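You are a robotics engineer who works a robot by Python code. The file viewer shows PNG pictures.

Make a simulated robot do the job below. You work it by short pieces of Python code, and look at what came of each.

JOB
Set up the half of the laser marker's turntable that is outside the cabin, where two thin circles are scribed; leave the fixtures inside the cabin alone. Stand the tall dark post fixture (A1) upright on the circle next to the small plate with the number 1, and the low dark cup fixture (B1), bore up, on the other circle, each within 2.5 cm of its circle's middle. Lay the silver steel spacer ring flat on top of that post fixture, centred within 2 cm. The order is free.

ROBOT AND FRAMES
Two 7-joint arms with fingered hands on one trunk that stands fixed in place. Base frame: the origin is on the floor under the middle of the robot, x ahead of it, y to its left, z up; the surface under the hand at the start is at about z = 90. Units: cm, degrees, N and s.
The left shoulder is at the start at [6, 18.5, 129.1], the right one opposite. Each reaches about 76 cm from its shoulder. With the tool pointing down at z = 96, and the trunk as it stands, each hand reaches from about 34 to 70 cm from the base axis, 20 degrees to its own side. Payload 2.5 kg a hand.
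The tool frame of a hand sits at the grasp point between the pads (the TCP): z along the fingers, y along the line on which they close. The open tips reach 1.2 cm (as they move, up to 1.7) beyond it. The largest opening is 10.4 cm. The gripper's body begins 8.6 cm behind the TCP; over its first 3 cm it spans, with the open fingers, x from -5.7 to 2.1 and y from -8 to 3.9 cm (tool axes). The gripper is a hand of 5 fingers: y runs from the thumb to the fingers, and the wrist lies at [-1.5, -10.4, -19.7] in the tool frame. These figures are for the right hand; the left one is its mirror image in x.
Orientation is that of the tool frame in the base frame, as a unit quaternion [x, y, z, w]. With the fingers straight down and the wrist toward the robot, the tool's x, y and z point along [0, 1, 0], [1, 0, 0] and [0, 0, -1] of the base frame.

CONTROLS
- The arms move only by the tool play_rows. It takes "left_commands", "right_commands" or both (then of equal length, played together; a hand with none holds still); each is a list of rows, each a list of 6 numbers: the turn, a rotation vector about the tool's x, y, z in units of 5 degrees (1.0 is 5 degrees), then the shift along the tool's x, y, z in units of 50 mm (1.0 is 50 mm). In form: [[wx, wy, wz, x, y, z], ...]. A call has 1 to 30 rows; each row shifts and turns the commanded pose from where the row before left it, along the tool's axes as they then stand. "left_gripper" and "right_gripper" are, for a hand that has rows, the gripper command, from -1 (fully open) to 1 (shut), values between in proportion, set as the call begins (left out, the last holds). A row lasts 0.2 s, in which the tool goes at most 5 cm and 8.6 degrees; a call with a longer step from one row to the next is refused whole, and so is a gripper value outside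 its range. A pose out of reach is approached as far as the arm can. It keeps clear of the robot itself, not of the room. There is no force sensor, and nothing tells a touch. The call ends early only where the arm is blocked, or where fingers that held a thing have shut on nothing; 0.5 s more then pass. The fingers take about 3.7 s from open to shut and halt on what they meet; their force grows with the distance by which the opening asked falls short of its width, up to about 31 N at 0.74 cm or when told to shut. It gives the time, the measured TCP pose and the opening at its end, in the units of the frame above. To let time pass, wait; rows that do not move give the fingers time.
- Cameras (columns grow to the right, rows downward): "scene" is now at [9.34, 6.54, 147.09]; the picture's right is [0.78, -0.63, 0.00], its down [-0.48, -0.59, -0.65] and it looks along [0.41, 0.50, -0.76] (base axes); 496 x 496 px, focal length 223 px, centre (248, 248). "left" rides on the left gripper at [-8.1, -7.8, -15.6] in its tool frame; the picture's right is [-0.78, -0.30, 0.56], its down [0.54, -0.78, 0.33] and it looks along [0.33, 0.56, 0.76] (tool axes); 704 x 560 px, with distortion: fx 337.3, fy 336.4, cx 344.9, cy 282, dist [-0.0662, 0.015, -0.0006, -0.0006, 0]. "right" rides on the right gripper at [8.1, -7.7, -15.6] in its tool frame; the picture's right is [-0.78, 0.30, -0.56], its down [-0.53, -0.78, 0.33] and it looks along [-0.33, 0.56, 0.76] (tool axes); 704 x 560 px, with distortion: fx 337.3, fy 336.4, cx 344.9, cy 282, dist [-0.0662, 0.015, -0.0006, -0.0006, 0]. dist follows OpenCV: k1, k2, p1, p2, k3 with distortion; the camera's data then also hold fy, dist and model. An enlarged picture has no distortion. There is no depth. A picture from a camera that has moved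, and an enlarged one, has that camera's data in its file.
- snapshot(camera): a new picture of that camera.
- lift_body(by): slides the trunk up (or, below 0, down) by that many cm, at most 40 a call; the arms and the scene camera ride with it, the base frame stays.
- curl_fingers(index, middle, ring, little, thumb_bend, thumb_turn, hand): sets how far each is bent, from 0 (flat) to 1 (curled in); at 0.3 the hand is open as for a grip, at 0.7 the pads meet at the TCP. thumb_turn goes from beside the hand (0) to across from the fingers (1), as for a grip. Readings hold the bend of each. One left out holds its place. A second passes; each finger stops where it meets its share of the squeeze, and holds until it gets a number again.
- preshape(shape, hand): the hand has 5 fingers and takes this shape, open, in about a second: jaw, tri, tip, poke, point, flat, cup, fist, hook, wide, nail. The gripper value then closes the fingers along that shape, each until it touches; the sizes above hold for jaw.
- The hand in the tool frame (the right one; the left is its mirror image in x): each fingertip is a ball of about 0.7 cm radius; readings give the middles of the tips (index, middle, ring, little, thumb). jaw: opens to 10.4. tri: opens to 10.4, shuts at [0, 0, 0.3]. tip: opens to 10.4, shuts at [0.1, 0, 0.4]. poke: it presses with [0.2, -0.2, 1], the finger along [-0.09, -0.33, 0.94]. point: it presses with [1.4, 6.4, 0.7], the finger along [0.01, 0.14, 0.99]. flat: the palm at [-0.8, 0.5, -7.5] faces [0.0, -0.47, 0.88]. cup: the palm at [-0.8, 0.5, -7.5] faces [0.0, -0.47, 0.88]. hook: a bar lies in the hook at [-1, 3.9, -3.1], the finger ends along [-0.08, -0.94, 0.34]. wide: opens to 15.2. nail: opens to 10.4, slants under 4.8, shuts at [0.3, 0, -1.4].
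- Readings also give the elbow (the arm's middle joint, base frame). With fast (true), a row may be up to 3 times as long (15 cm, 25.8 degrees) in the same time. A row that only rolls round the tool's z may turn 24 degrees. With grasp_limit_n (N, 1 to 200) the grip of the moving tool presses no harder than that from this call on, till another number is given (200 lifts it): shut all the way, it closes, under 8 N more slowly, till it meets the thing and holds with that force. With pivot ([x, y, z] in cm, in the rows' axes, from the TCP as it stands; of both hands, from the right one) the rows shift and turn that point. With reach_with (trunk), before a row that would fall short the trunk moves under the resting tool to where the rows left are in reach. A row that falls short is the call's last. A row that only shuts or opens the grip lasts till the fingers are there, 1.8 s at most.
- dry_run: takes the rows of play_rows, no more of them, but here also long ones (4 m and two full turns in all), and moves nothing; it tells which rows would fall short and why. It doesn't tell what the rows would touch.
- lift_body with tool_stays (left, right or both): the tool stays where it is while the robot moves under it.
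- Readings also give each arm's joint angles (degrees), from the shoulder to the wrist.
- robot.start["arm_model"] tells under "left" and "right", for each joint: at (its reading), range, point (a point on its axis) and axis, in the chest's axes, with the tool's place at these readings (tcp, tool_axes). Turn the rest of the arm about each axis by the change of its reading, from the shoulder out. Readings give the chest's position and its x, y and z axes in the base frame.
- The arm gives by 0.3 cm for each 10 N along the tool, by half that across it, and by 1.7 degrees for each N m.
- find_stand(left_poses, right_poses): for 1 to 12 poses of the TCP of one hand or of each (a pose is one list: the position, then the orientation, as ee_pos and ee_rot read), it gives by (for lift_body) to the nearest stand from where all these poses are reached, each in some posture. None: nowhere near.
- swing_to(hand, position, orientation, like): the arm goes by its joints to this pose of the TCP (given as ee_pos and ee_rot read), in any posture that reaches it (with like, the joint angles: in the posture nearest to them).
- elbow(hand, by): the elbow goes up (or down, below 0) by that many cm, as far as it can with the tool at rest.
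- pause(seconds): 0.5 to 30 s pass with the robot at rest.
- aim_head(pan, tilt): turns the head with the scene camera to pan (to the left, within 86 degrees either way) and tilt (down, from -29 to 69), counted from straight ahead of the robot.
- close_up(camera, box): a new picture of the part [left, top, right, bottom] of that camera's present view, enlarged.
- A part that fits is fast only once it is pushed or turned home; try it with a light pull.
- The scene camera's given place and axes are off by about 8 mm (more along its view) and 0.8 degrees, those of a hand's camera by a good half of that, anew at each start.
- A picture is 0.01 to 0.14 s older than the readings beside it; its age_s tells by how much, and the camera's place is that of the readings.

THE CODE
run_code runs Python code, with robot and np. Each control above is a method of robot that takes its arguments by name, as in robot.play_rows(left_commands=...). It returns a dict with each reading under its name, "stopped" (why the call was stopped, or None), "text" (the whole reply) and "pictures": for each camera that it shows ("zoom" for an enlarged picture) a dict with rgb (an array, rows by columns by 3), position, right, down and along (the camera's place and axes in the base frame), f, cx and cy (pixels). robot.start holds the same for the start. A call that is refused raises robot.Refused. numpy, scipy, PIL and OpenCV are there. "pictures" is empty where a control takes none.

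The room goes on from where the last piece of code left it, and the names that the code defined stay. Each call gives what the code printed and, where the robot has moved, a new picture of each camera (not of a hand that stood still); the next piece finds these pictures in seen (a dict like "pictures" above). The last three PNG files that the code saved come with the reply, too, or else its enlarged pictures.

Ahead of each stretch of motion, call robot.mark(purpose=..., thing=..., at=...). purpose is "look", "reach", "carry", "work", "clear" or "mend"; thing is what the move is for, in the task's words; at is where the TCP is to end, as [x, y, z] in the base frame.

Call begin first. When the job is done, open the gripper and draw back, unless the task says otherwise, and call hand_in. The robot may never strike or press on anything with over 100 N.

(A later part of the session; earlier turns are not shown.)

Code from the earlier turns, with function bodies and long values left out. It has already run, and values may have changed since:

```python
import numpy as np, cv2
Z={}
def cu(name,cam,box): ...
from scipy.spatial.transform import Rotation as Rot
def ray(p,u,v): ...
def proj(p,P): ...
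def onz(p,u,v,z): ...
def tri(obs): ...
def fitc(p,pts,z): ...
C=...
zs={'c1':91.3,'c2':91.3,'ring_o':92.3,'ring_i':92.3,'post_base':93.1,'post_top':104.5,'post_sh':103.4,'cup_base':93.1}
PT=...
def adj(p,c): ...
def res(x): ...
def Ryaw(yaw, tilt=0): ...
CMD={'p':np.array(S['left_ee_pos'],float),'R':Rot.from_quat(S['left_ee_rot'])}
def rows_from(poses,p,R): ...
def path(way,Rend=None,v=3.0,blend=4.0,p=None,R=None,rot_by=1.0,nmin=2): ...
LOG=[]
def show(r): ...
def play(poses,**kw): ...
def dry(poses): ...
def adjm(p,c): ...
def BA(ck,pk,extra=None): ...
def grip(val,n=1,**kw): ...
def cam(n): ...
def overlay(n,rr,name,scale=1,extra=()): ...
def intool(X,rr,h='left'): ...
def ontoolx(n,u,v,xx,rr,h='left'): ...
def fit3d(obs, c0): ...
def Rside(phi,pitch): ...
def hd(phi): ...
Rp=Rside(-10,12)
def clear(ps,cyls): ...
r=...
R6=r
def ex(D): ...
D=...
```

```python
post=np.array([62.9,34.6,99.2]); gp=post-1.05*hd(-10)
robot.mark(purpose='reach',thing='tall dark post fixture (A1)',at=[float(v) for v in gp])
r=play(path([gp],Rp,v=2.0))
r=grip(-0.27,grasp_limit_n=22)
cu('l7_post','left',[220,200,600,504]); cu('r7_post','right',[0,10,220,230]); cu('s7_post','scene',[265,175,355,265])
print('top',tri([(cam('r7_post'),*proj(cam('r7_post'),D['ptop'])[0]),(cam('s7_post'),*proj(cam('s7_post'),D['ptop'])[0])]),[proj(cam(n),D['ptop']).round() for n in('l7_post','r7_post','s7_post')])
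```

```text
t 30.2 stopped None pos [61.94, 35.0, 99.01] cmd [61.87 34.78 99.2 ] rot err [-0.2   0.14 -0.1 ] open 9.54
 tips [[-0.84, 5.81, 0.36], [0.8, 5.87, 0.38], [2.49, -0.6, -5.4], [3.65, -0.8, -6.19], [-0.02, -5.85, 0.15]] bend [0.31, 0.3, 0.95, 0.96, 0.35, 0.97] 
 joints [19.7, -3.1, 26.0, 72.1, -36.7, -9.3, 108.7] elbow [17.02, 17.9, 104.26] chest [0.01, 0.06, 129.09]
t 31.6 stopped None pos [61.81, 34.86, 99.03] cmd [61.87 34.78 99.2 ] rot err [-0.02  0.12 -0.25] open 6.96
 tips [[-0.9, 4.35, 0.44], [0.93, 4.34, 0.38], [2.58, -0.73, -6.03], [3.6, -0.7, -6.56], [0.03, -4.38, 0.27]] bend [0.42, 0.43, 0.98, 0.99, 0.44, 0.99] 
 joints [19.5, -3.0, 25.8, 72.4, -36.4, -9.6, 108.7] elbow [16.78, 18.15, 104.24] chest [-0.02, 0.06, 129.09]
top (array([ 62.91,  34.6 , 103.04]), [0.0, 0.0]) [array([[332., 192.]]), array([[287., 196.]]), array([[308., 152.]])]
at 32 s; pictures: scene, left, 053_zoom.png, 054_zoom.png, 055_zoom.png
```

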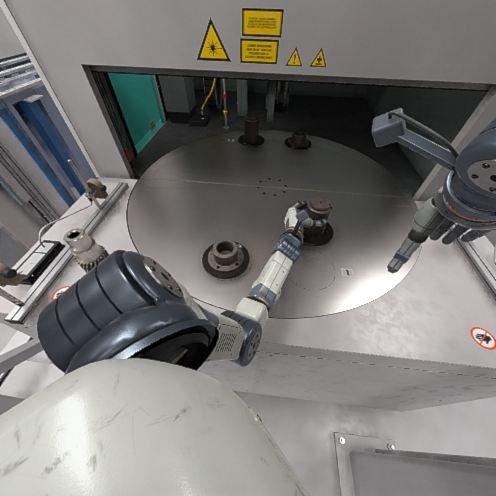

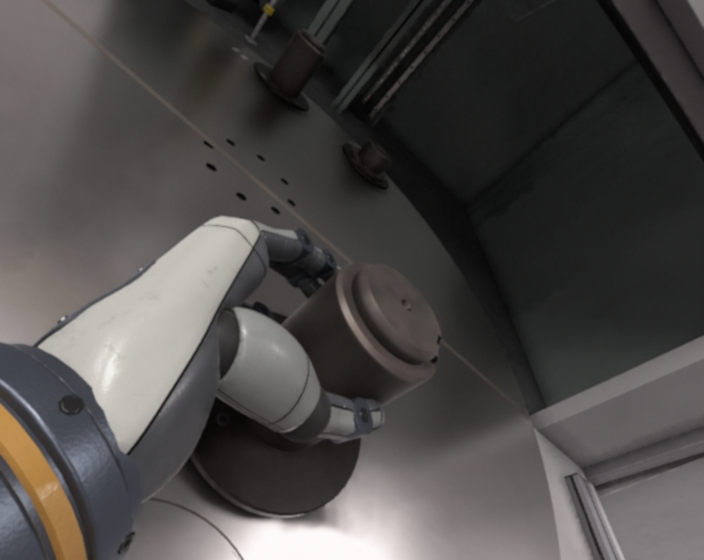

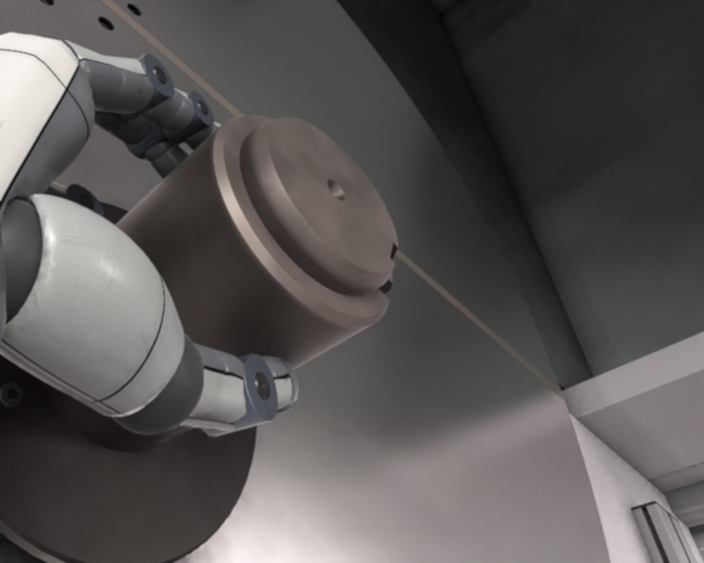

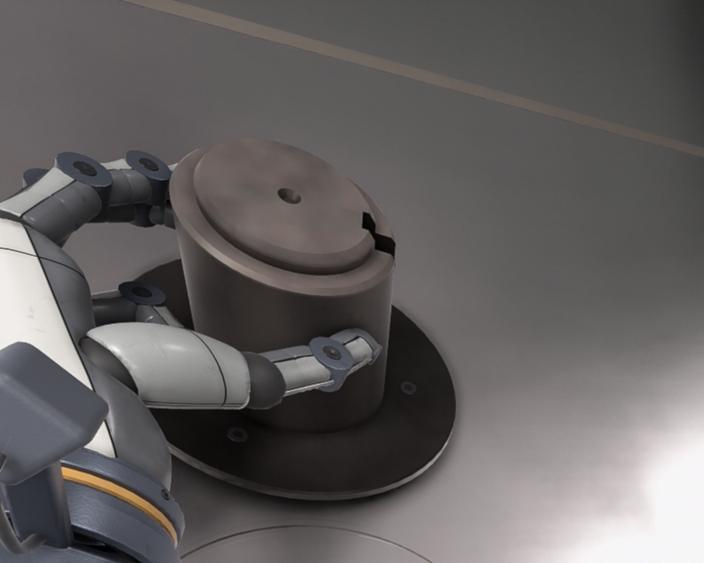

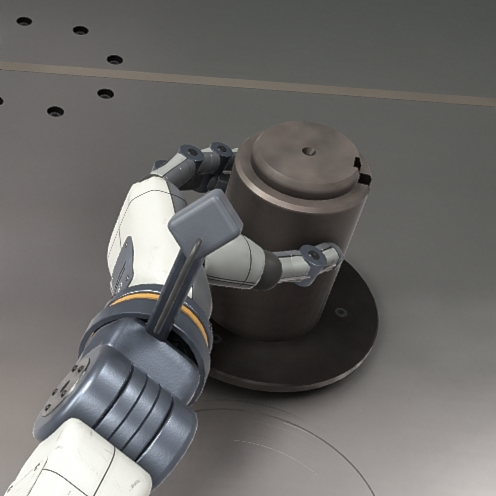

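```python
c1=np.array([50.04,24.33,99.2]); gq=c1-1.1*hd(-25)
robot.mark(purpose='carry',thing='tall dark post fixture (A1)',at=[float(v) for v in gq])
r=play([(CMD['p'],Rp)]+path([gp+[0,0,2.6]],Rp,v=1.0),left_gripper=-0.15,grasp_limit_n=24)
cu('l8_post','left',[170,200,600,544]); cu('r8_post','right',[0,10,220,230]); cu('s8_post','scene',[265,175,355,265])
```

```text
t 33.1 stopped None pos [61.81, 34.67, 102.1] cmd [ 61.87  34.78 101.8 ] rot err [ 0.17 -0.33  0.22] open 4.2
 tips [[-0.8, 2.82, 0.41], [1.05, 3.02, 0.16], [2.64, -0.57, -6.6], [3.65, -0.52, -7.14], [-0.45, -1.71, 0.07]] bend [0.54, 0.52, 1.0, 1.0, 0.58, 0.99] 
 joints [17.6, 1.1, 19.0, 78.9, -34.5, -17.3, 112.8] elbow [15.96, 19.85, 103.86] chest [-0.07, -0.01, 129.07]
at 33 s; pictures: scene, left, 058_zoom.png, 059_zoom.png, 060_zoom.png
```

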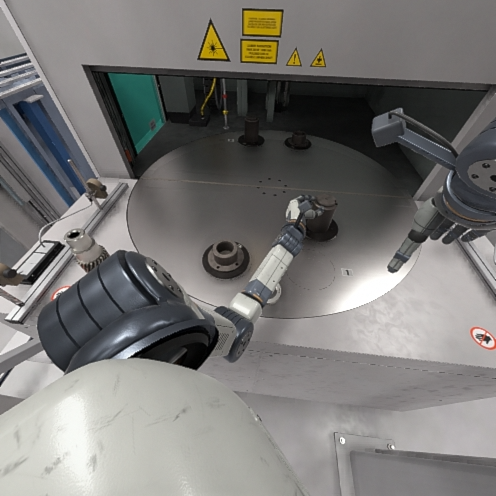

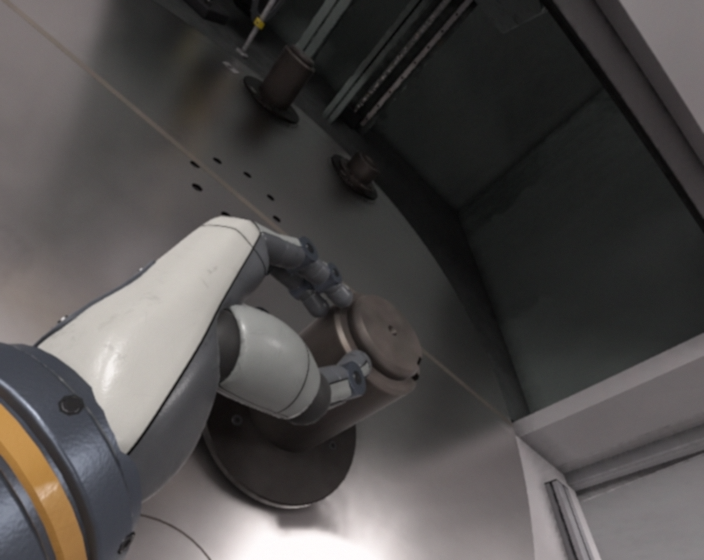

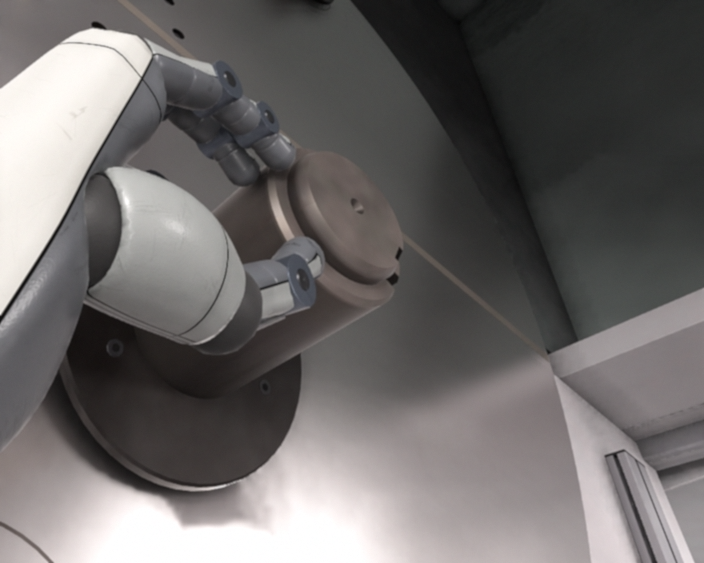

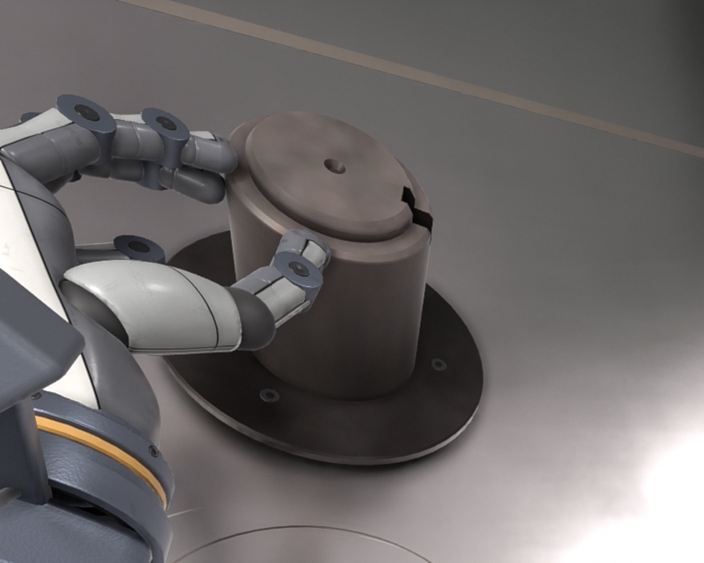

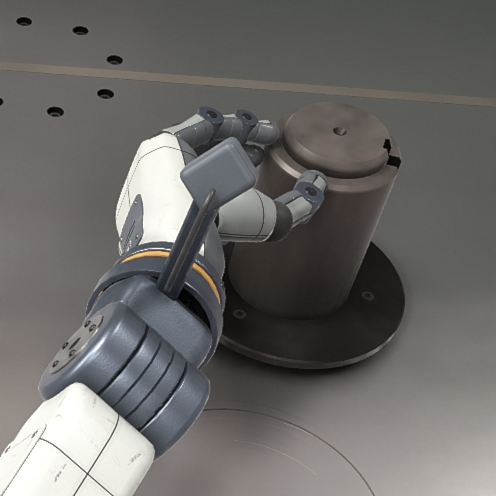

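```python
R7=LOG[-2]; R8=LOG[-1]
for nm,o in {'PIP':[('l7_post',160,75),('r7_post',85,169),('s7_post',191,152)],'DIP':[('l7_post',201,107),('r7_post',147,163),('s7_post',221,149)],'tIP':[('l7_post',262,386),('r7_post',332,351),('s7_post',313,255)],'tMCP':[('l7_post',152,382),('r7_post',257,379),('s7_post',264,269)],'top':[('l7_post',336,189),('r7_post',289,196),('s7_post',309,151)]}.items():
    X,e=tri([(cam(n),u,v) for n,u,v in o]); print('grip',nm,intool(X,R7),e,X)
for nm,o in {'PIP':[('l8_post',228,78),('r8_post',87,112),('s8_post',211,112)],'DIP':[('l8_post',267,116),('r8_post',165,122),('s8_post',246,116)],'tIP':[('l8_post',302,279),('r8_post',299,267),('s8_post',311,190)],'top':[('l8_post',357,205),('r8_post',335,166),('s8_post',340,131)],'s1':[('l8_post',114,348),('r8_post',269,395),('s8_post',240,314)],'s2':[('l8_post',265,386),('r8_post',438,364),('s8_post',367,296)]}.items():
    X,e=tri([(cam(n),u,v) for n,u,v in o]); print('now',nm,intool(X,R8),e,X)
for nm,o in {'PIP':[('l6_holes',419,510),('s6_post',137,114)],'DIP':[('l6_holes',541,560),('s6_post',162,101)]}.items():
    X,e=tri([(cam(n),u,v) for n,u,v in o]); print('open',nm,intool(X,R6),e)
print(R7['text']);print(R8['text'])
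```

```text
grip PIP [-1.79  4.47 -3.77] [0.07, 0.05, 0.09] [ 59.32  39.84 101.55]
grip DIP [-1.58  4.59 -1.19] [0.04, 0.03, 0.07] [ 61.78  39.53 100.81]
grip tIP [-0.71 -4.77 -1.72] [0.05, 0.03, 0.08] [ 59.48  30.43 100.1 ]
grip tMCP [-0.01 -4.44 -5.02] [0.07, 0.04, 0.07] [ 56.21  31.34 100.11]
grip top [-4.28 -0.14  0.22] [0.06, 0.04, 0.03] [ 62.89  34.55 103.17]
now PIP [-1.7   4.24 -3.41] [0.02, 0.05, 0.07] [ 59.61  39.37 104.47]
now DIP [-1.45  3.78 -0.91] [0.03, 0.0, 0.03] [ 61.89  38.49 103.72]
now tIP [-1.11 -2.99 -1.74] [0.06, 0.04, 0.05] [ 59.82  31.99 103.53]
now top [-1.88  0.61  3.64] [0.03, 0.02, 0.05] [ 65.8   34.57 103.21]
now s1 [10.76 -0.49  1.21] [0.03, 0.04, 0.03] [60.75 34.4  91.32]
now s2 [ 9.02 -3.11  9.46] [0.1, 0.01, 0.11] [68.58 30.32 91.34]
open PIP [-1.71  4.32 -3.9 ] [0.06, 0.06]
open DIP [-1.42  5.46 -1.15] [0.02, 0.02]
time: 31.6
left_ee_pos: [61.81, 34.86, 99.03]
left_ee_rot: [0.066, 0.775, -0.056, 0.626]
left_opening: 6.96
left_shape: tri
left_bend: [0.42, 0.43, 0.98, 0.99, 0.44, 0.99]
left_fingertips: [[-0.9, 4.35, 0.44], [0.93, 4.34, 0.38], [2.58, -0.73, -6.03], [3.6, -0.7, -6.56], [0.03, -4.38, 0.27]]
left_joint angles: [19.5, -3.0, 25.8, 72.4, -36.4, -9.6, 108.7]
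left_elbow: [16.78, 18.15, 104.24]
right_ee_pos: [43.77, 6.88, 120.83]
right_ee_rot: [0.707, 0.707, 0.0, 0.0]
right_opening: 10.36
right_shape: jaw
right_bend: [0.3, 0.3, 0.3, 0.3, 0.3, 0.97]
right_fingertips: [[0.68, 5.86, 0.29], [-1.12, 5.88, 0.39], [-2.79, 5.87, -0.03], [-4.31, 5.65, -1.84], [-0.02, -5.93, 0.23]]
right_joint angles: [109.0, 8.6, -86.1, 97.3, -107.5, 93.4, -92.3]
right_elbow: [31.49, -21.09, 138.09]
left joints allow a turn about the tool's z of: [70.0, -160.0]
trunk travel left (down, up): [-68.6, 25.4]
chest position: [-0.02, 0.06, 129.09]
chest axes: [[1.0, 0.0, 0.0002], [0.0, 1.0, 0.0], [-0.0002, 0.0, 1.0]]
head pan, tilt: [50.8, 49.4]
time: 33.1
left_ee_pos: [61.81, 34.67, 102.1]
left_ee_rot: [0.07, 0.772, -0.055, 0.629]
left_opening: 4.2
left_shape: tri
left_bend: [0.54, 0.52, 1.0, 1.0, 0.58, 0.99]
left_fingertips: [[-0.8, 2.82, 0.41], [1.05, 3.02, 0.16], [2.64, -0.57, -6.6], [3.65, -0.52, -7.14], [-0.45, -1.71, 0.07]]
left_joint angles: [17.6, 1.1, 19.0, 78.9, -34.5, -17.3, 112.8]
left_elbow: [15.96, 19.85, 103.86]
right_ee_pos: [43.77, 6.87, 120.85]
right_ee_rot: [0.707, 0.707, 0.0, 0.0]
right_opening: 10.36
right_shape: jaw
right_bend: [0.3, 0.3, 0.3, 0.3, 0.3, 0.97]
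right_fingertips: [[0.68, 5.86, 0.29], [-1.12, 5.88, 0.39], [-2.79, 5.87, -0.03], [-4.31, 5.65, -1.84], [-0.02, -5.93, 0.23]]
right_joint angles: [109.1, 8.6, -86.1, 97.3, -107.5, 93.4, -92.3]
right_elbow: [31.32, -20.56, 138.03]
left joints allow a turn about the tool's z of: [90.0, -170.0]
trunk travel left (down, up): [-68.6, 25.4]
chest position: [-0.07, -0.01, 129.07]
chest axes: [[1.0, 0.0, 0.0001], [0.0, 1.0, 0.0002], [-0.0001, -0.0002, 1.0]]
head pan, tilt: [50.8, 49.4]
at 33 s; pictures: none, as the robot has not moved
```

```python
Rp2=Rside(-10,8); post=np.array([65.85,34.55,98.4])
gp=post+1.4*hd(-10)+0.15*hd(80); pre=gp-7.0*Rp2.apply([0,0,1])
print(pre,gp)
t=robot.dry_run(left_commands=rows_from([(pre,Rp2),(gp,Rp2),(gp+[0,0,2],Rp2)],CMD['p'],CMD['R']))['text']; print(t)
if 'fall short' not in t:
    robot.mark(purpose='mend',thing='tall dark post fixture (A1)',at=[float(v) for v in gp])
    r=play(path([CMD['p']-1.4*hd(-10),pre],Rp2,v=0.9,blend=1),left_gripper=-1,grasp_limit_n=200)
    r=robot.preshape(shape='jaw',hand='left'); show(r)
    r=play(path([gp],Rp2,v=1.5))
    cu('l9_post','left',[170,180,600,524]); cu('r9_post','right',[0,0,220,220]); cu('s9_post','scene',[265,175,355,265])
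```

```text
[60.42821238 35.65832143 99.37421171] [67.25477808 34.45461371 98.4       ]
every row is in reach
left fingertips at the last pose, as now bent (base frame): [[68.2, 37.2, 101.0], [67.8, 37.5, 99.3], [60.3, 35.2, 98.6], [59.7, 35.3, 97.6], [67.1, 32.8, 100.7]]
t 34.7 stopped None pos [60.31, 35.76, 99.23] cmd [60.43 35.66 99.37] rot err [0.07 0.25 0.26] open 9.78
 tips [[-0.93, 5.77, 0.35], [0.93, 5.91, 0.41], [2.48, -0.67, -5.45], [3.66, -0.83, -6.1], [0.06, -5.97, 0.17]] bend [0.31, 0.3, 0.95, 0.96, 0.34, 0.97] 
 joints [16.8, -2.7, 27.4, 73.3, -38.5, -4.0, 113.5] elbow [15.73, 18.29, 103.43] chest [-0.06, 0.01, 129.05]
t 35.7 stopped None pos [60.31, 35.76, 99.22] cmd [60.43 35.66 99.37] rot err [0.07 0.25 0.26] open 9.88
 tips [[-0.65, 5.83, 0.36], [1.1, 5.97, 0.37], [2.74, 5.15, 0.23], [4.38, 4.65, -1.44], [0.06, -5.97, 0.17]] bend [0.3, 0.3, 0.35, 0.41, 0.34, 0.97] 
 joints [16.8, -2.7, 27.3, 73.3, -38.5, -4.1, 113.5] elbow [15.73, 18.29, 103.43] chest [-0.06, 0.01, 129.05]
t 37.6 stopped None pos [67.22, 34.44, 98.37] cmd [67.25 34.45 98.4 ] rot err [0.07 0.25 0.26] open 9.88
 tips [[-0.65, 5.83, 0.36], [1.1, 5.97, 0.37], [2.72, 5.98, 0.04], [4.26, 5.69, -1.94], [0.01, -6.08, 0.16]] bend [0.3, 0.3, 0.3, 0.31, 0.34, 0.97] 
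 joints [40.0, -6.9, 51.9, 44.9, -46.5, 11.9, 94.5] elbow [24.14, 16.86, 108.89] chest [-0.06, 0.01, 129.05]
at 38 s; pictures: scene, left, 066_zoom.png, 067_zoom.png, 068_zoom.png
```

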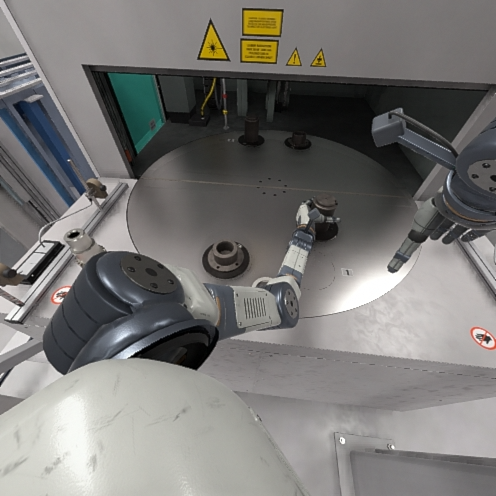

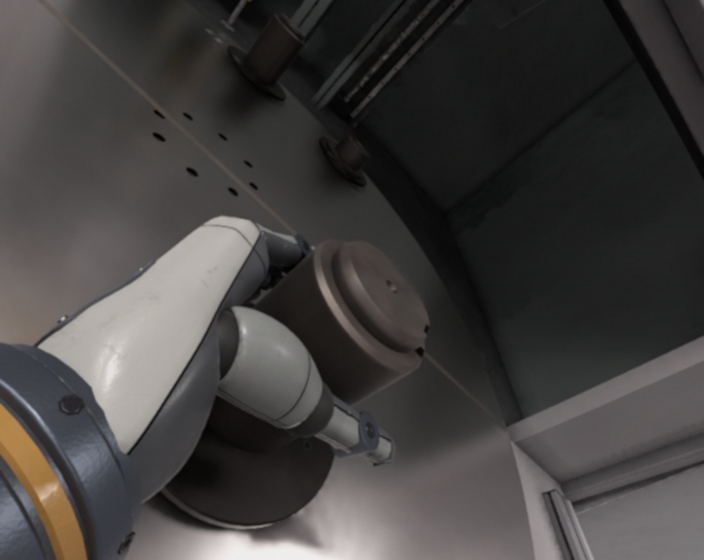

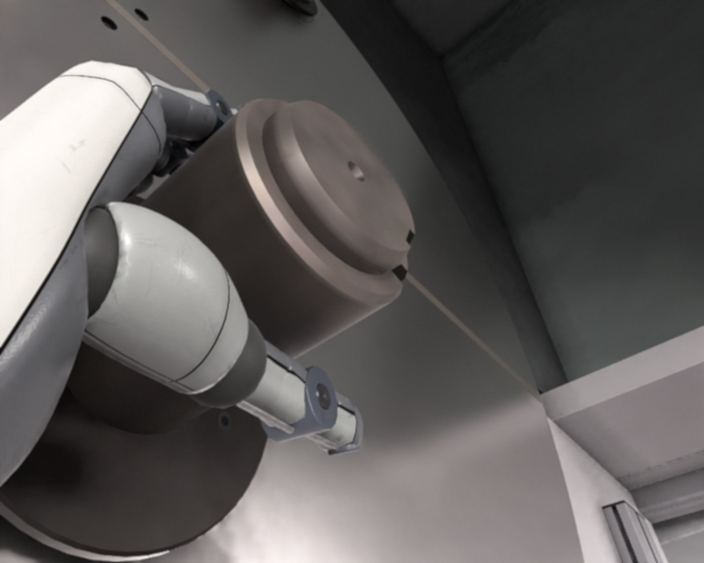

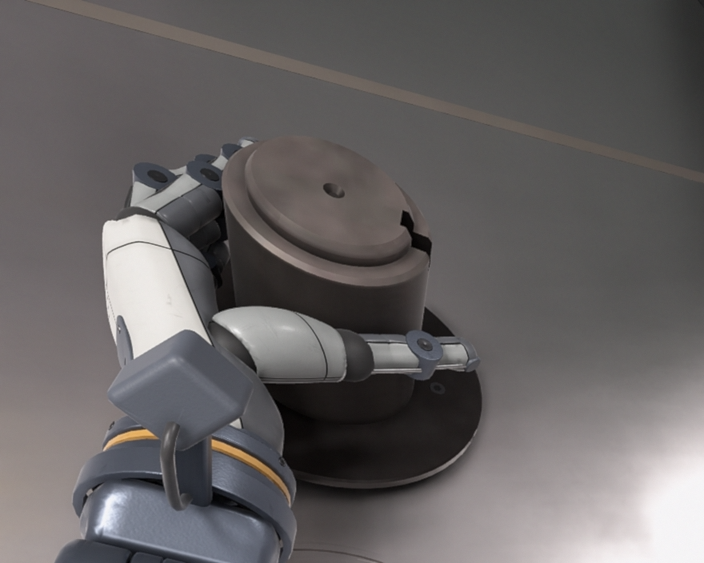

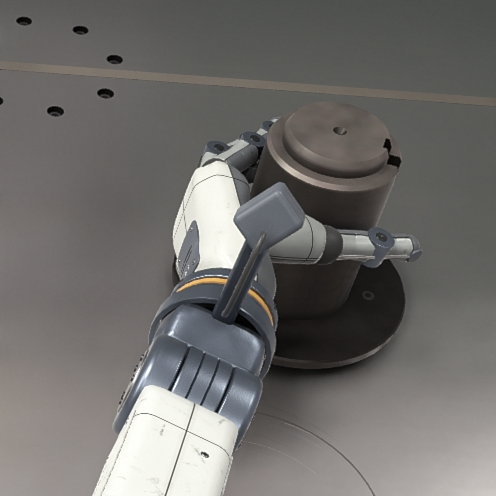

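```python
robot.mark(purpose='reach',thing='tall dark post fixture (A1)',at=[float(v) for v in gp])
r=grip(-0.15); R10=r
cu('l10_post','left',[170,180,600,524]); cu('r10_post','right',[0,0,220,220]); cu('s10_post','scene',[265,175,355,265])
```

```text
t 38.9 stopped None pos [67.36, 34.42, 98.27] cmd [67.25 34.45 98.4 ] rot err [-0.2   0.44  0.63] open 6.26
 tips [[-0.6, 4.09, 0.44], [1.05, 4.1, 0.39], [2.72, 4.29, -0.01], [4.21, 4.36, -1.29], [-0.11, -3.86, 0.32]] bend [0.45, 0.44, 0.43, 0.43, 0.47, 0.99] 
 joints [40.2, -7.2, 52.5, 44.8, -46.6, 12.1, 93.6] elbow [24.49, 16.59, 109.42] chest [0.08, 0.05, 129.13]
at 39 s; pictures: scene, left, 071_zoom.png, 072_zoom.png, 073_zoom.png
```

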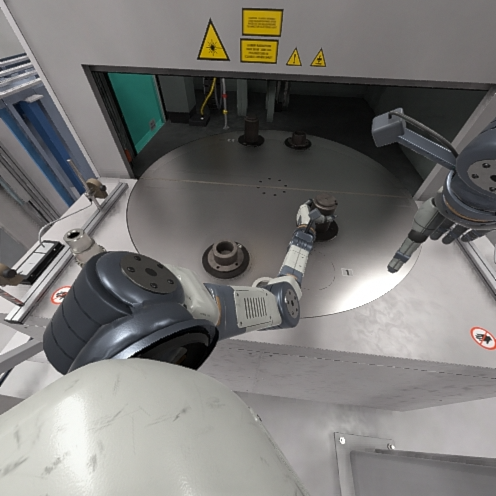

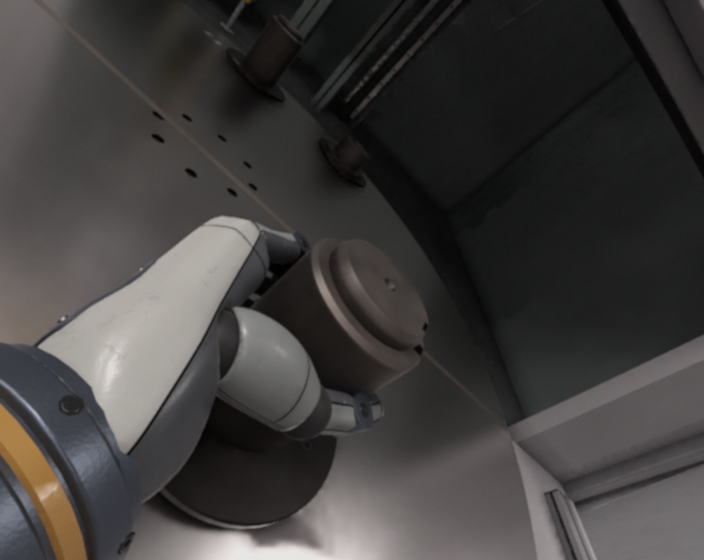

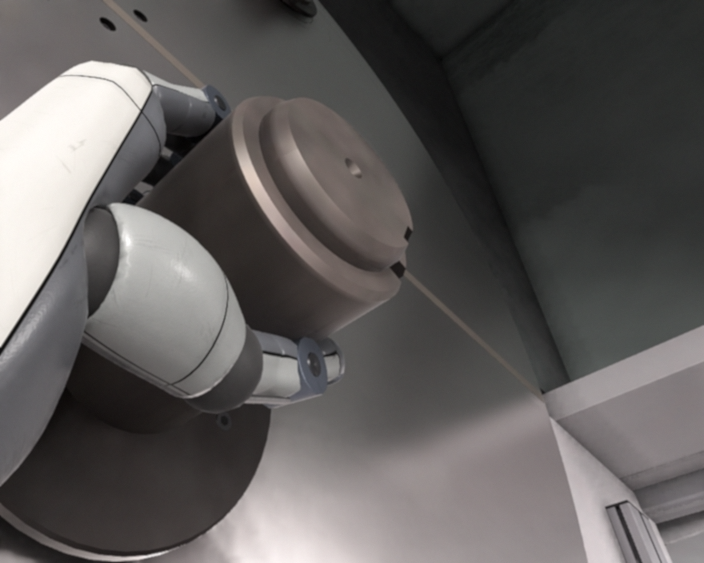

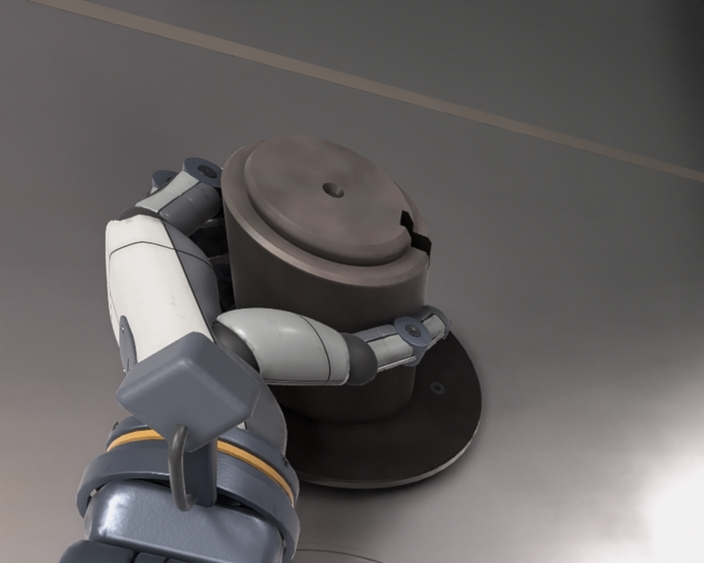

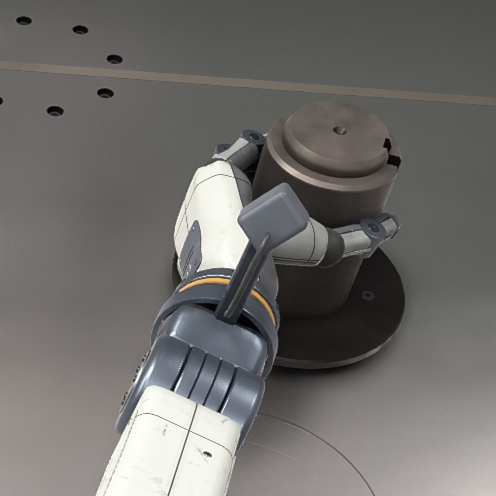

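```python
gq=np.array([50.04,24.33,98.4])+1.5*hd(-25)
robot.mark(purpose='carry',thing='tall dark post fixture (A1)',at=[float(v) for v in gq])
r=play([(CMD['p'],Rp2)]*3+path([gp+[0,0,2.0]],Rp2,v=0.7),left_gripper=0.15); R11=r
cu('l11_post','left',[170,180,600,524]); cu('r11_post','right',[0,0,220,220]); cu('s11_post','scene',[265,175,355,265])
```

```text
t 40.7 stopped None pos [67.16, 34.47, 99.4] cmd [ 67.25  34.45 100.4 ] rot err [ 0.04  0.18 -0.47] open 6.11
 tips [[-0.48, 3.95, 0.38], [1.18, 4.06, 0.37], [2.87, 4.27, 0.07], [4.35, 4.61, -1.42], [0.56, -3.83, 0.23]] bend [0.45, 0.44, 0.43, 0.41, 0.49, 1.0] 
 joints [37.1, -7.4, 45.3, 51.3, -45.5, 6.2, 99.7] elbow [23.59, 16.34, 108.54] chest [0.14, 0.0, 129.08]
at 41 s; pictures: scene, left, 076_zoom.png, 077_zoom.png, 078_zoom.png
```

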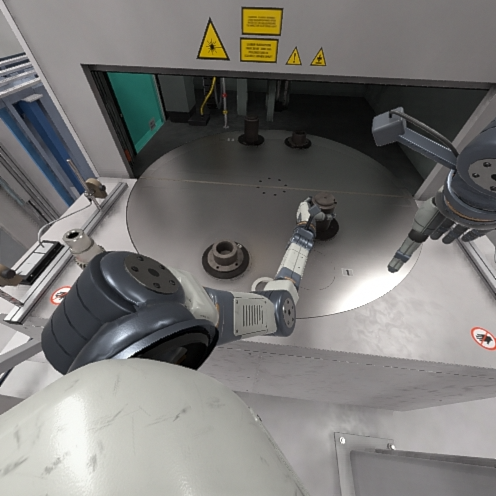

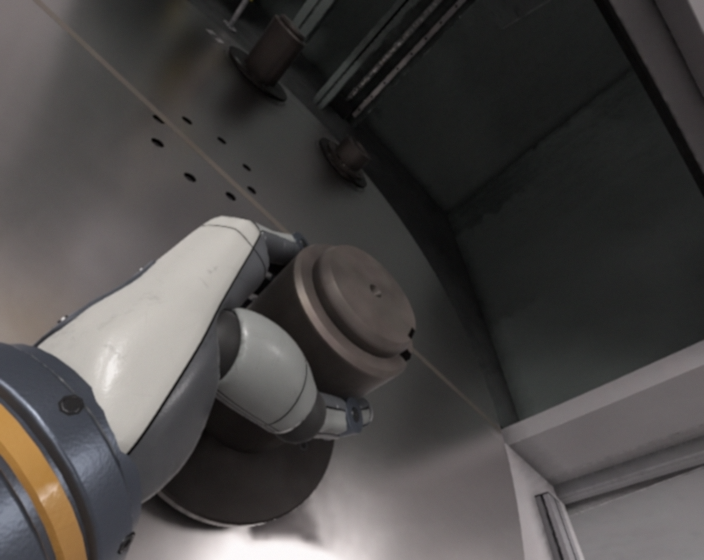

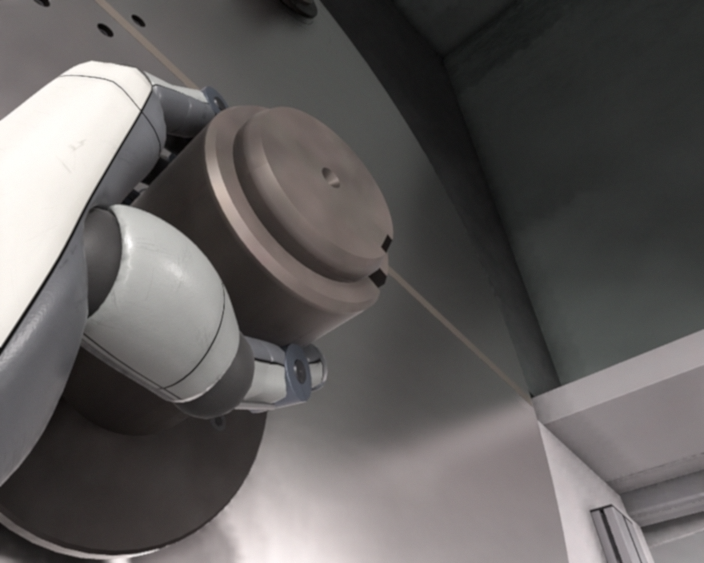

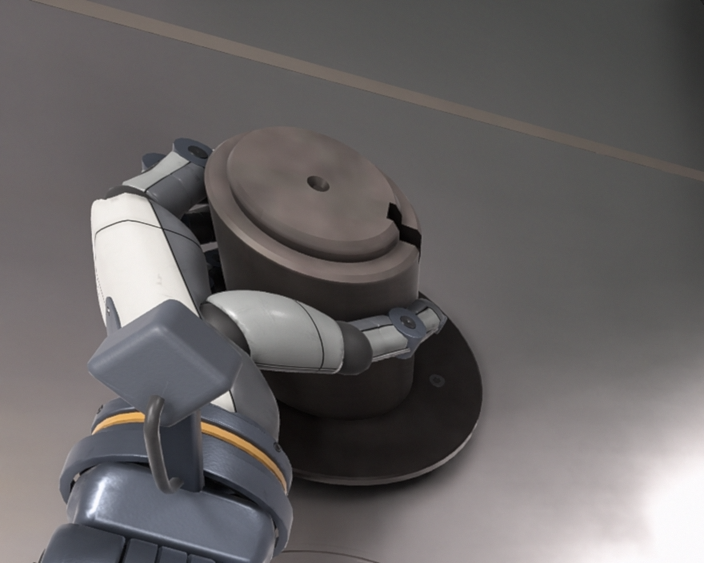

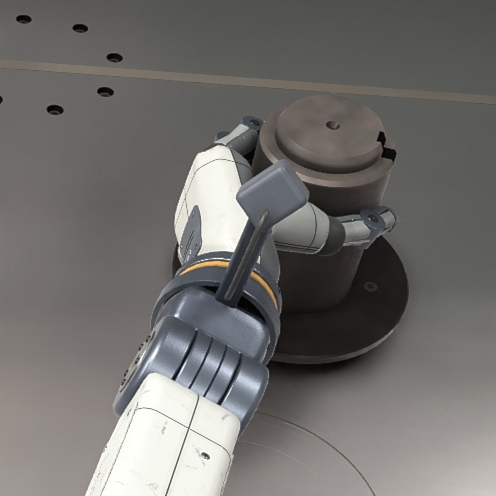

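```python
top,e=tri([(cam('l11_post'),331,178),(cam('r11_post'),318,183),(cam('s11_post'),333,125)]); print('top',top,e,intool(top,R11))
print('top before',intool(tri([(cam('l10_post'),353,168),(cam('r10_post'),333,189),(cam('s10_post'),340,130)])[0],R10))
print('s2',tri([(cam('l11_post'),218,422),(cam('r11_post'),436,380),(cam('s11_post'),371,286)]))
cc,nn=fit3d([('r11_post',[(482,390),(365,480),(300,470),(445,451),(455,328)],1.25,7.45),('s11_post',[(409,290),(310,356),(370,342),(390,245)],1.25,7.45),('l11_post',[(110,550),(30,520),(200,520),(265,420)],1.25,7.45),
 ('l11_post',[(331,178)],13.05,0),('r11_post',[(318,183)],13.05,0),('s11_post',[(333,125)],13.05,0)],[65.8,34.5,90.6])
```

```text
top [ 65.07  34.72 103.69] [0.01, 0.04, 0.05] [-3.95 -0.15 -2.69]
top before [-4.62 -0.04 -2.21]
s2 (array([68.33, 30.31, 92.23]), [0.06, 0.04, 0.01])
centre [65.85 34.82 90.57] axis [-0.05  -0.002  0.999] tilt 2.8 res 0.21
at 41 s; pictures: none, as the robot has not moved
```

```python
Rq=Rside(-25,9); gq=np.array([50.04+1.3,24.33-0.6,98.5])
ps=path([CMD['p']+[-0.3,-0.2,2.0],[gq[0],gq[1],102.4],[gq[0],gq[1],100.0]],Rq,v=1.8,blend=2,rot_by=0.9)+[(gq+[0,0,1.0],Rq),(gq+[0,0,0.5],Rq),(gq,Rq)]
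t=robot.dry_run(left_commands=rows_from(ps,CMD['p'],CMD['R']))['text']; print(len(ps),t)
if 'fall short' not in t:
    robot.mark(purpose='carry',thing='tall dark post fixture (A1)',at=[float(v) for v in gq])
    r=play(ps); R12=r
    cu('l12_post','left',[140,180,600,560]); cu('r12_post','right',[0,110,270,380]); cu('s12_post','scene',[260,205,370,315])
```

```text
17 every row is in reach
left fingertips at the last pose, as now bent (base frame): [[53.4, 27.2, 98.8], [53.2, 27.4, 97.2], [52.7, 27.9, 95.6], [51.4, 28.8, 94.3], [49.8, 20.2, 97.8]]
t 44.3 stopped None pos [51.59, 23.79, 98.82] cmd [51.34 23.73 98.5 ] rot err [0.05 0.67 0.52] open 6.02
 tips [[-0.6, 4.06, 0.47], [1.13, 4.15, 0.46], [2.87, 4.27, 0.07], [4.26, 4.52, -1.38], [0.43, -3.96, 0.28]] bend [0.45, 0.44, 0.43, 0.41, 0.5, 1.0] 
 joints [-9.6, 0.8, 8.0, 100.3, -26.9, -9.5, 113.0] elbow [3.48, 19.15, 101.98] chest [-0.05, 0.13, 129.06]
at 44 s; pictures: scene, left, 082_zoom.png, 083_zoom.png, 084_zoom.png
```

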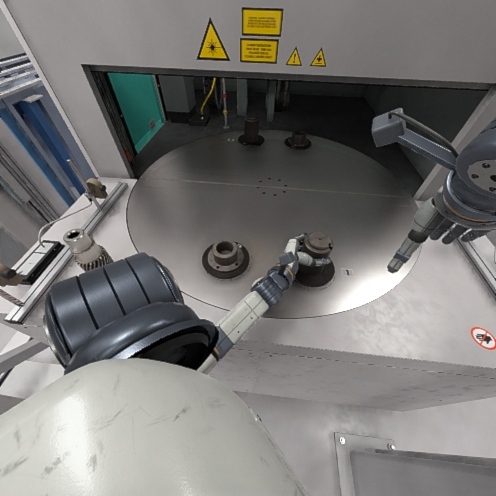

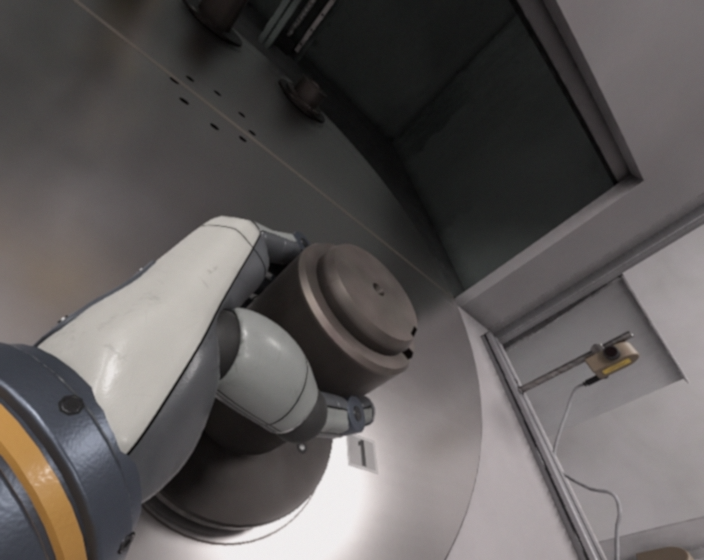

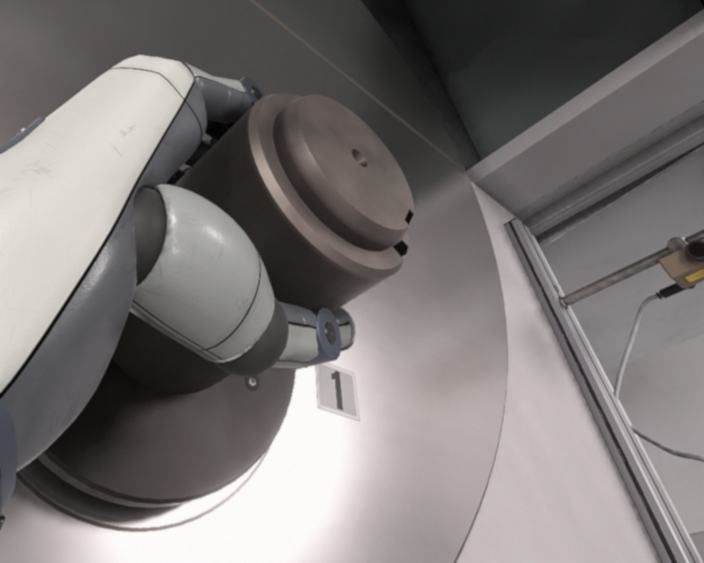

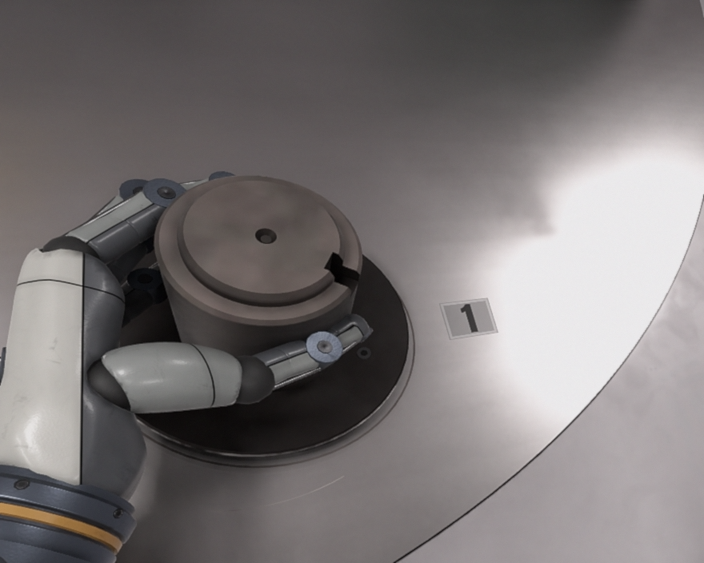

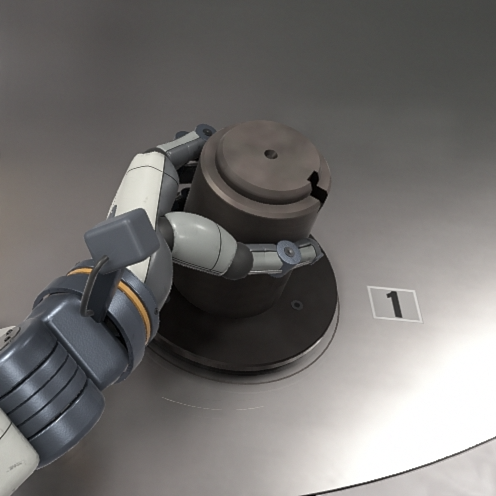

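```python
top,e=tri([(cam('l12_post'),359,157),(cam('r12_post'),266,235),(cam('s12_post'),271,154)]); print('top',top,e)
print('s2',tri([(cam('l12_post'),252,383),(cam('r12_post'),364,353),(cam('s12_post'),297,305)]))
print(fitc(cam('r12_post'),[(410,337),(248,457),(330,438),(170,440),(385,272)],91.25),fitc(cam('s12_post'),[(337,290),(250,366),(180,345),(310,345)],91.25))
print('plate',[onz(cam(n),u,v,89.97).round(2) for n,u,v in [('r12_post',439,303),('s12_post',367,286),('l12_post',315,362)]],D['pl1'])
```

```text
top [ 50.    24.45 103.31] [0.06, 0.06, 0.11]
s2 (array([51.37, 19.56, 91.75]), [0.04, 0.07, 0.1])
(array([50.08, 24.61,  7.65]), np.float64(0.09)) (array([50.13, 24.36,  7.2 ]), np.float64(0.1))
plate [array([57.77, 17.95, 89.97]), array([57.75, 18.  , 89.97]), array([57.85, 17.72, 89.97])] [57.80146919 18.04246375 89.96247326]
at 44 s; pictures: none, as the robot has not moved
```

```python
def path2(way,Rend,f0,f1,v=2.5,blend=3,p=None,R=None,n=None):
    # like path, but the turn runs between the fractions f0 and f1 of the rows
    R=CMD['R'] if R is None else R
    ps=path(way,R,v=v,blend=blend,p=p,R=R,nmin=n or 2); dR=(R.inv()*Rend).as_rotvec(); N=len(ps); out=[]
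    for i,(q,_) in enumerate(ps):
        s=np.clip(((i+1)/N-f0)/(f1-f0),0,1); s=0.5*s+0.5*(3*s*s-2*s**3)
        out.append((q,R*Rot.from_rotvec(dR*s)))
    return out
Rr=Ryaw(20,1); ring=np.array([33.83,26.85,91.0])
back=CMD['p']-11*hd(-25)+[0,0,3]
ps=path2([back,ring+[0,0,4.5]],Rr,0.25,1.0,n=21,blend=4)
cl=clear(ps,[(31.6,43.3,3.75,96.2),(31.6,43.3,7.5,92),(50.05,24.45,3.95,103),(50.05,24.45,7.5,91.3)]); print(cl.T)
print(np.abs(np.array([np.linalg.norm(w[:3])*5 for w in rows_from(ps,CMD['p'],CMD['R'])])).max())
print(robot.dry_run(left_commands=rows_from(ps,CMD['p'],CMD['R']))['text'])
dry(ps+[(ring,Rr),(ring+[1,0,5],Rr),([41,25.8,105],Ryaw(12)),([50,24.4,106],Ryaw(5)),([50,24.4,103],Ryaw(5)),([50,24.4,109],Ryaw(5))])
```

```text
[[ 2.7  2.9  3.2  3.5  3.7  3.9  4.   4.2  4.3  4.4  4.4  4.4  4.3  4.2
   4.1  4.1  4.1  4.1  4.   4.   4.2]
 [ 8.5  7.7  6.7  5.7  4.7  3.8  3.3  3.9  5.1  5.9  6.5  6.8  6.9  7.
   6.9  6.8  6.8  6.7  6.6  6.6  6.7]
 [ 5.6  5.1  4.5  4.2  4.1  4.8  5.7  6.6  7.3  7.6  7.7  7.4  6.9  6.2
   5.6  5.1  4.7  4.4  4.   3.8  3.8]
 [-3.1 -3.  -3.1 -3.  -2.2 -1.3 -0.7 -0.   0.8  1.6  2.2  2.7  3.   3.1
   3.   3.   3.2  3.6  4.1  4.6  4.9]
 [ 1.4  1.6  1.9  2.2  2.4  2.6  2.8  3.1  3.6  4.4  5.4  6.4  7.2  7.4
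   7.3  6.9  6.2  5.4  4.5  3.8  3.4]]
7.158655959483932
every row is in reach
left fingertips at the last pose, as now bent (base frame): [[37.8, 27.7, 95.1], [37.3, 29.4, 95.1], [36.9, 31.0, 95.5], [36.6, 32.5, 96.9], [30.0, 26.0, 95.1]]
every row is in reach
left fingertips at the last pose, as now bent (base frame): [[54.0, 24.2, 108.5], [54.0, 25.9, 108.5], [54.1, 27.6, 108.9], [54.2, 29.1, 110.3], [46.1, 24.5, 108.6]]
at 44 s; pictures: scene
```

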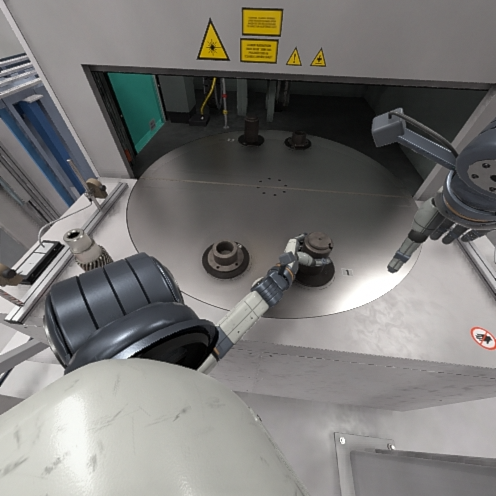

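```python
robot.mark(purpose='clear',thing='tall dark post fixture (A1)',at=[float(v) for v in back])
r=grip(-1)
if r['left_opening']>9:
    robot.mark(purpose='reach',thing='silver steel spacer ring',at=[float(v) for v in ring])
    r=play(ps)
    r=robot.preshape(shape='tri',hand='left'); show(r); R13=r
    cu('l13_ring','left',[290,260,550,500]); cu('r13_post','right',[0,130,240,370]); cu('s13_post','scene',[275,215,360,300])
```

```text
t 45.7 stopped None pos [51.26, 23.85, 98.32] cmd [51.34 23.73 98.5 ] rot err [ 0.16  0.27 -0.13] open 10.18
 tips [[-0.6, 5.83, 0.22], [1.13, 5.9, 0.4], [2.79, 5.9, 0.03], [4.32, 5.36, -1.76], [0.07, -5.98, 0.04]] bend [0.3, 0.3, 0.3, 0.33, 0.32, 0.97] 
 joints [-9.9, 0.5, 8.4, 99.6, -26.6, -8.4, 113.2] elbow [3.28, 18.99, 102.06] chest [-0.07, 0.08, 129.12]
t 50.4 stopped None pos [33.74, 26.85, 95.29] cmd [33.83 26.85 95.5 ] rot err [0.08 0.08 0.46] open 10.13
 tips [[-0.6, 5.83, 0.22], [1.13, 5.9, 0.4], [2.79, 5.9, 0.03], [4.32, 5.36, -1.76], [0.07, -5.98, 0.04]] bend [0.3, 0.3, 0.3, 0.33, 0.32, 0.97] 
 joints [-12.7, 69.5, -20.1, 137.2, 14.7, -73.4, 77.9] elbow [5.59, 43.5, 118.7] chest [-0.07, 0.07, 129.13]
t 51.3 stopped None pos [33.76, 26.86, 95.3] cmd [33.83 26.85 95.5 ] rot err [0.08 0.08 0.21] open 9.82
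 tips [[-0.83, 5.65, 0.28], [0.87, 5.91, 0.36], [2.51, -0.79, -5.0], [3.63, -0.89, -5.73], [-0.03, -5.92, 0.2]] bend [0.31, 0.3, 0.92, 0.93, 0.33, 0.97] 
 joints [-12.7, 69.6, -20.1, 137.2, 14.7, -73.3, 78.0] elbow [5.59, 43.5, 118.7] chest [-0.07, 0.07, 129.13]
at 51 s; pictures: scene, left, 092_zoom.png, 093_zoom.png, 094_zoom.png
```

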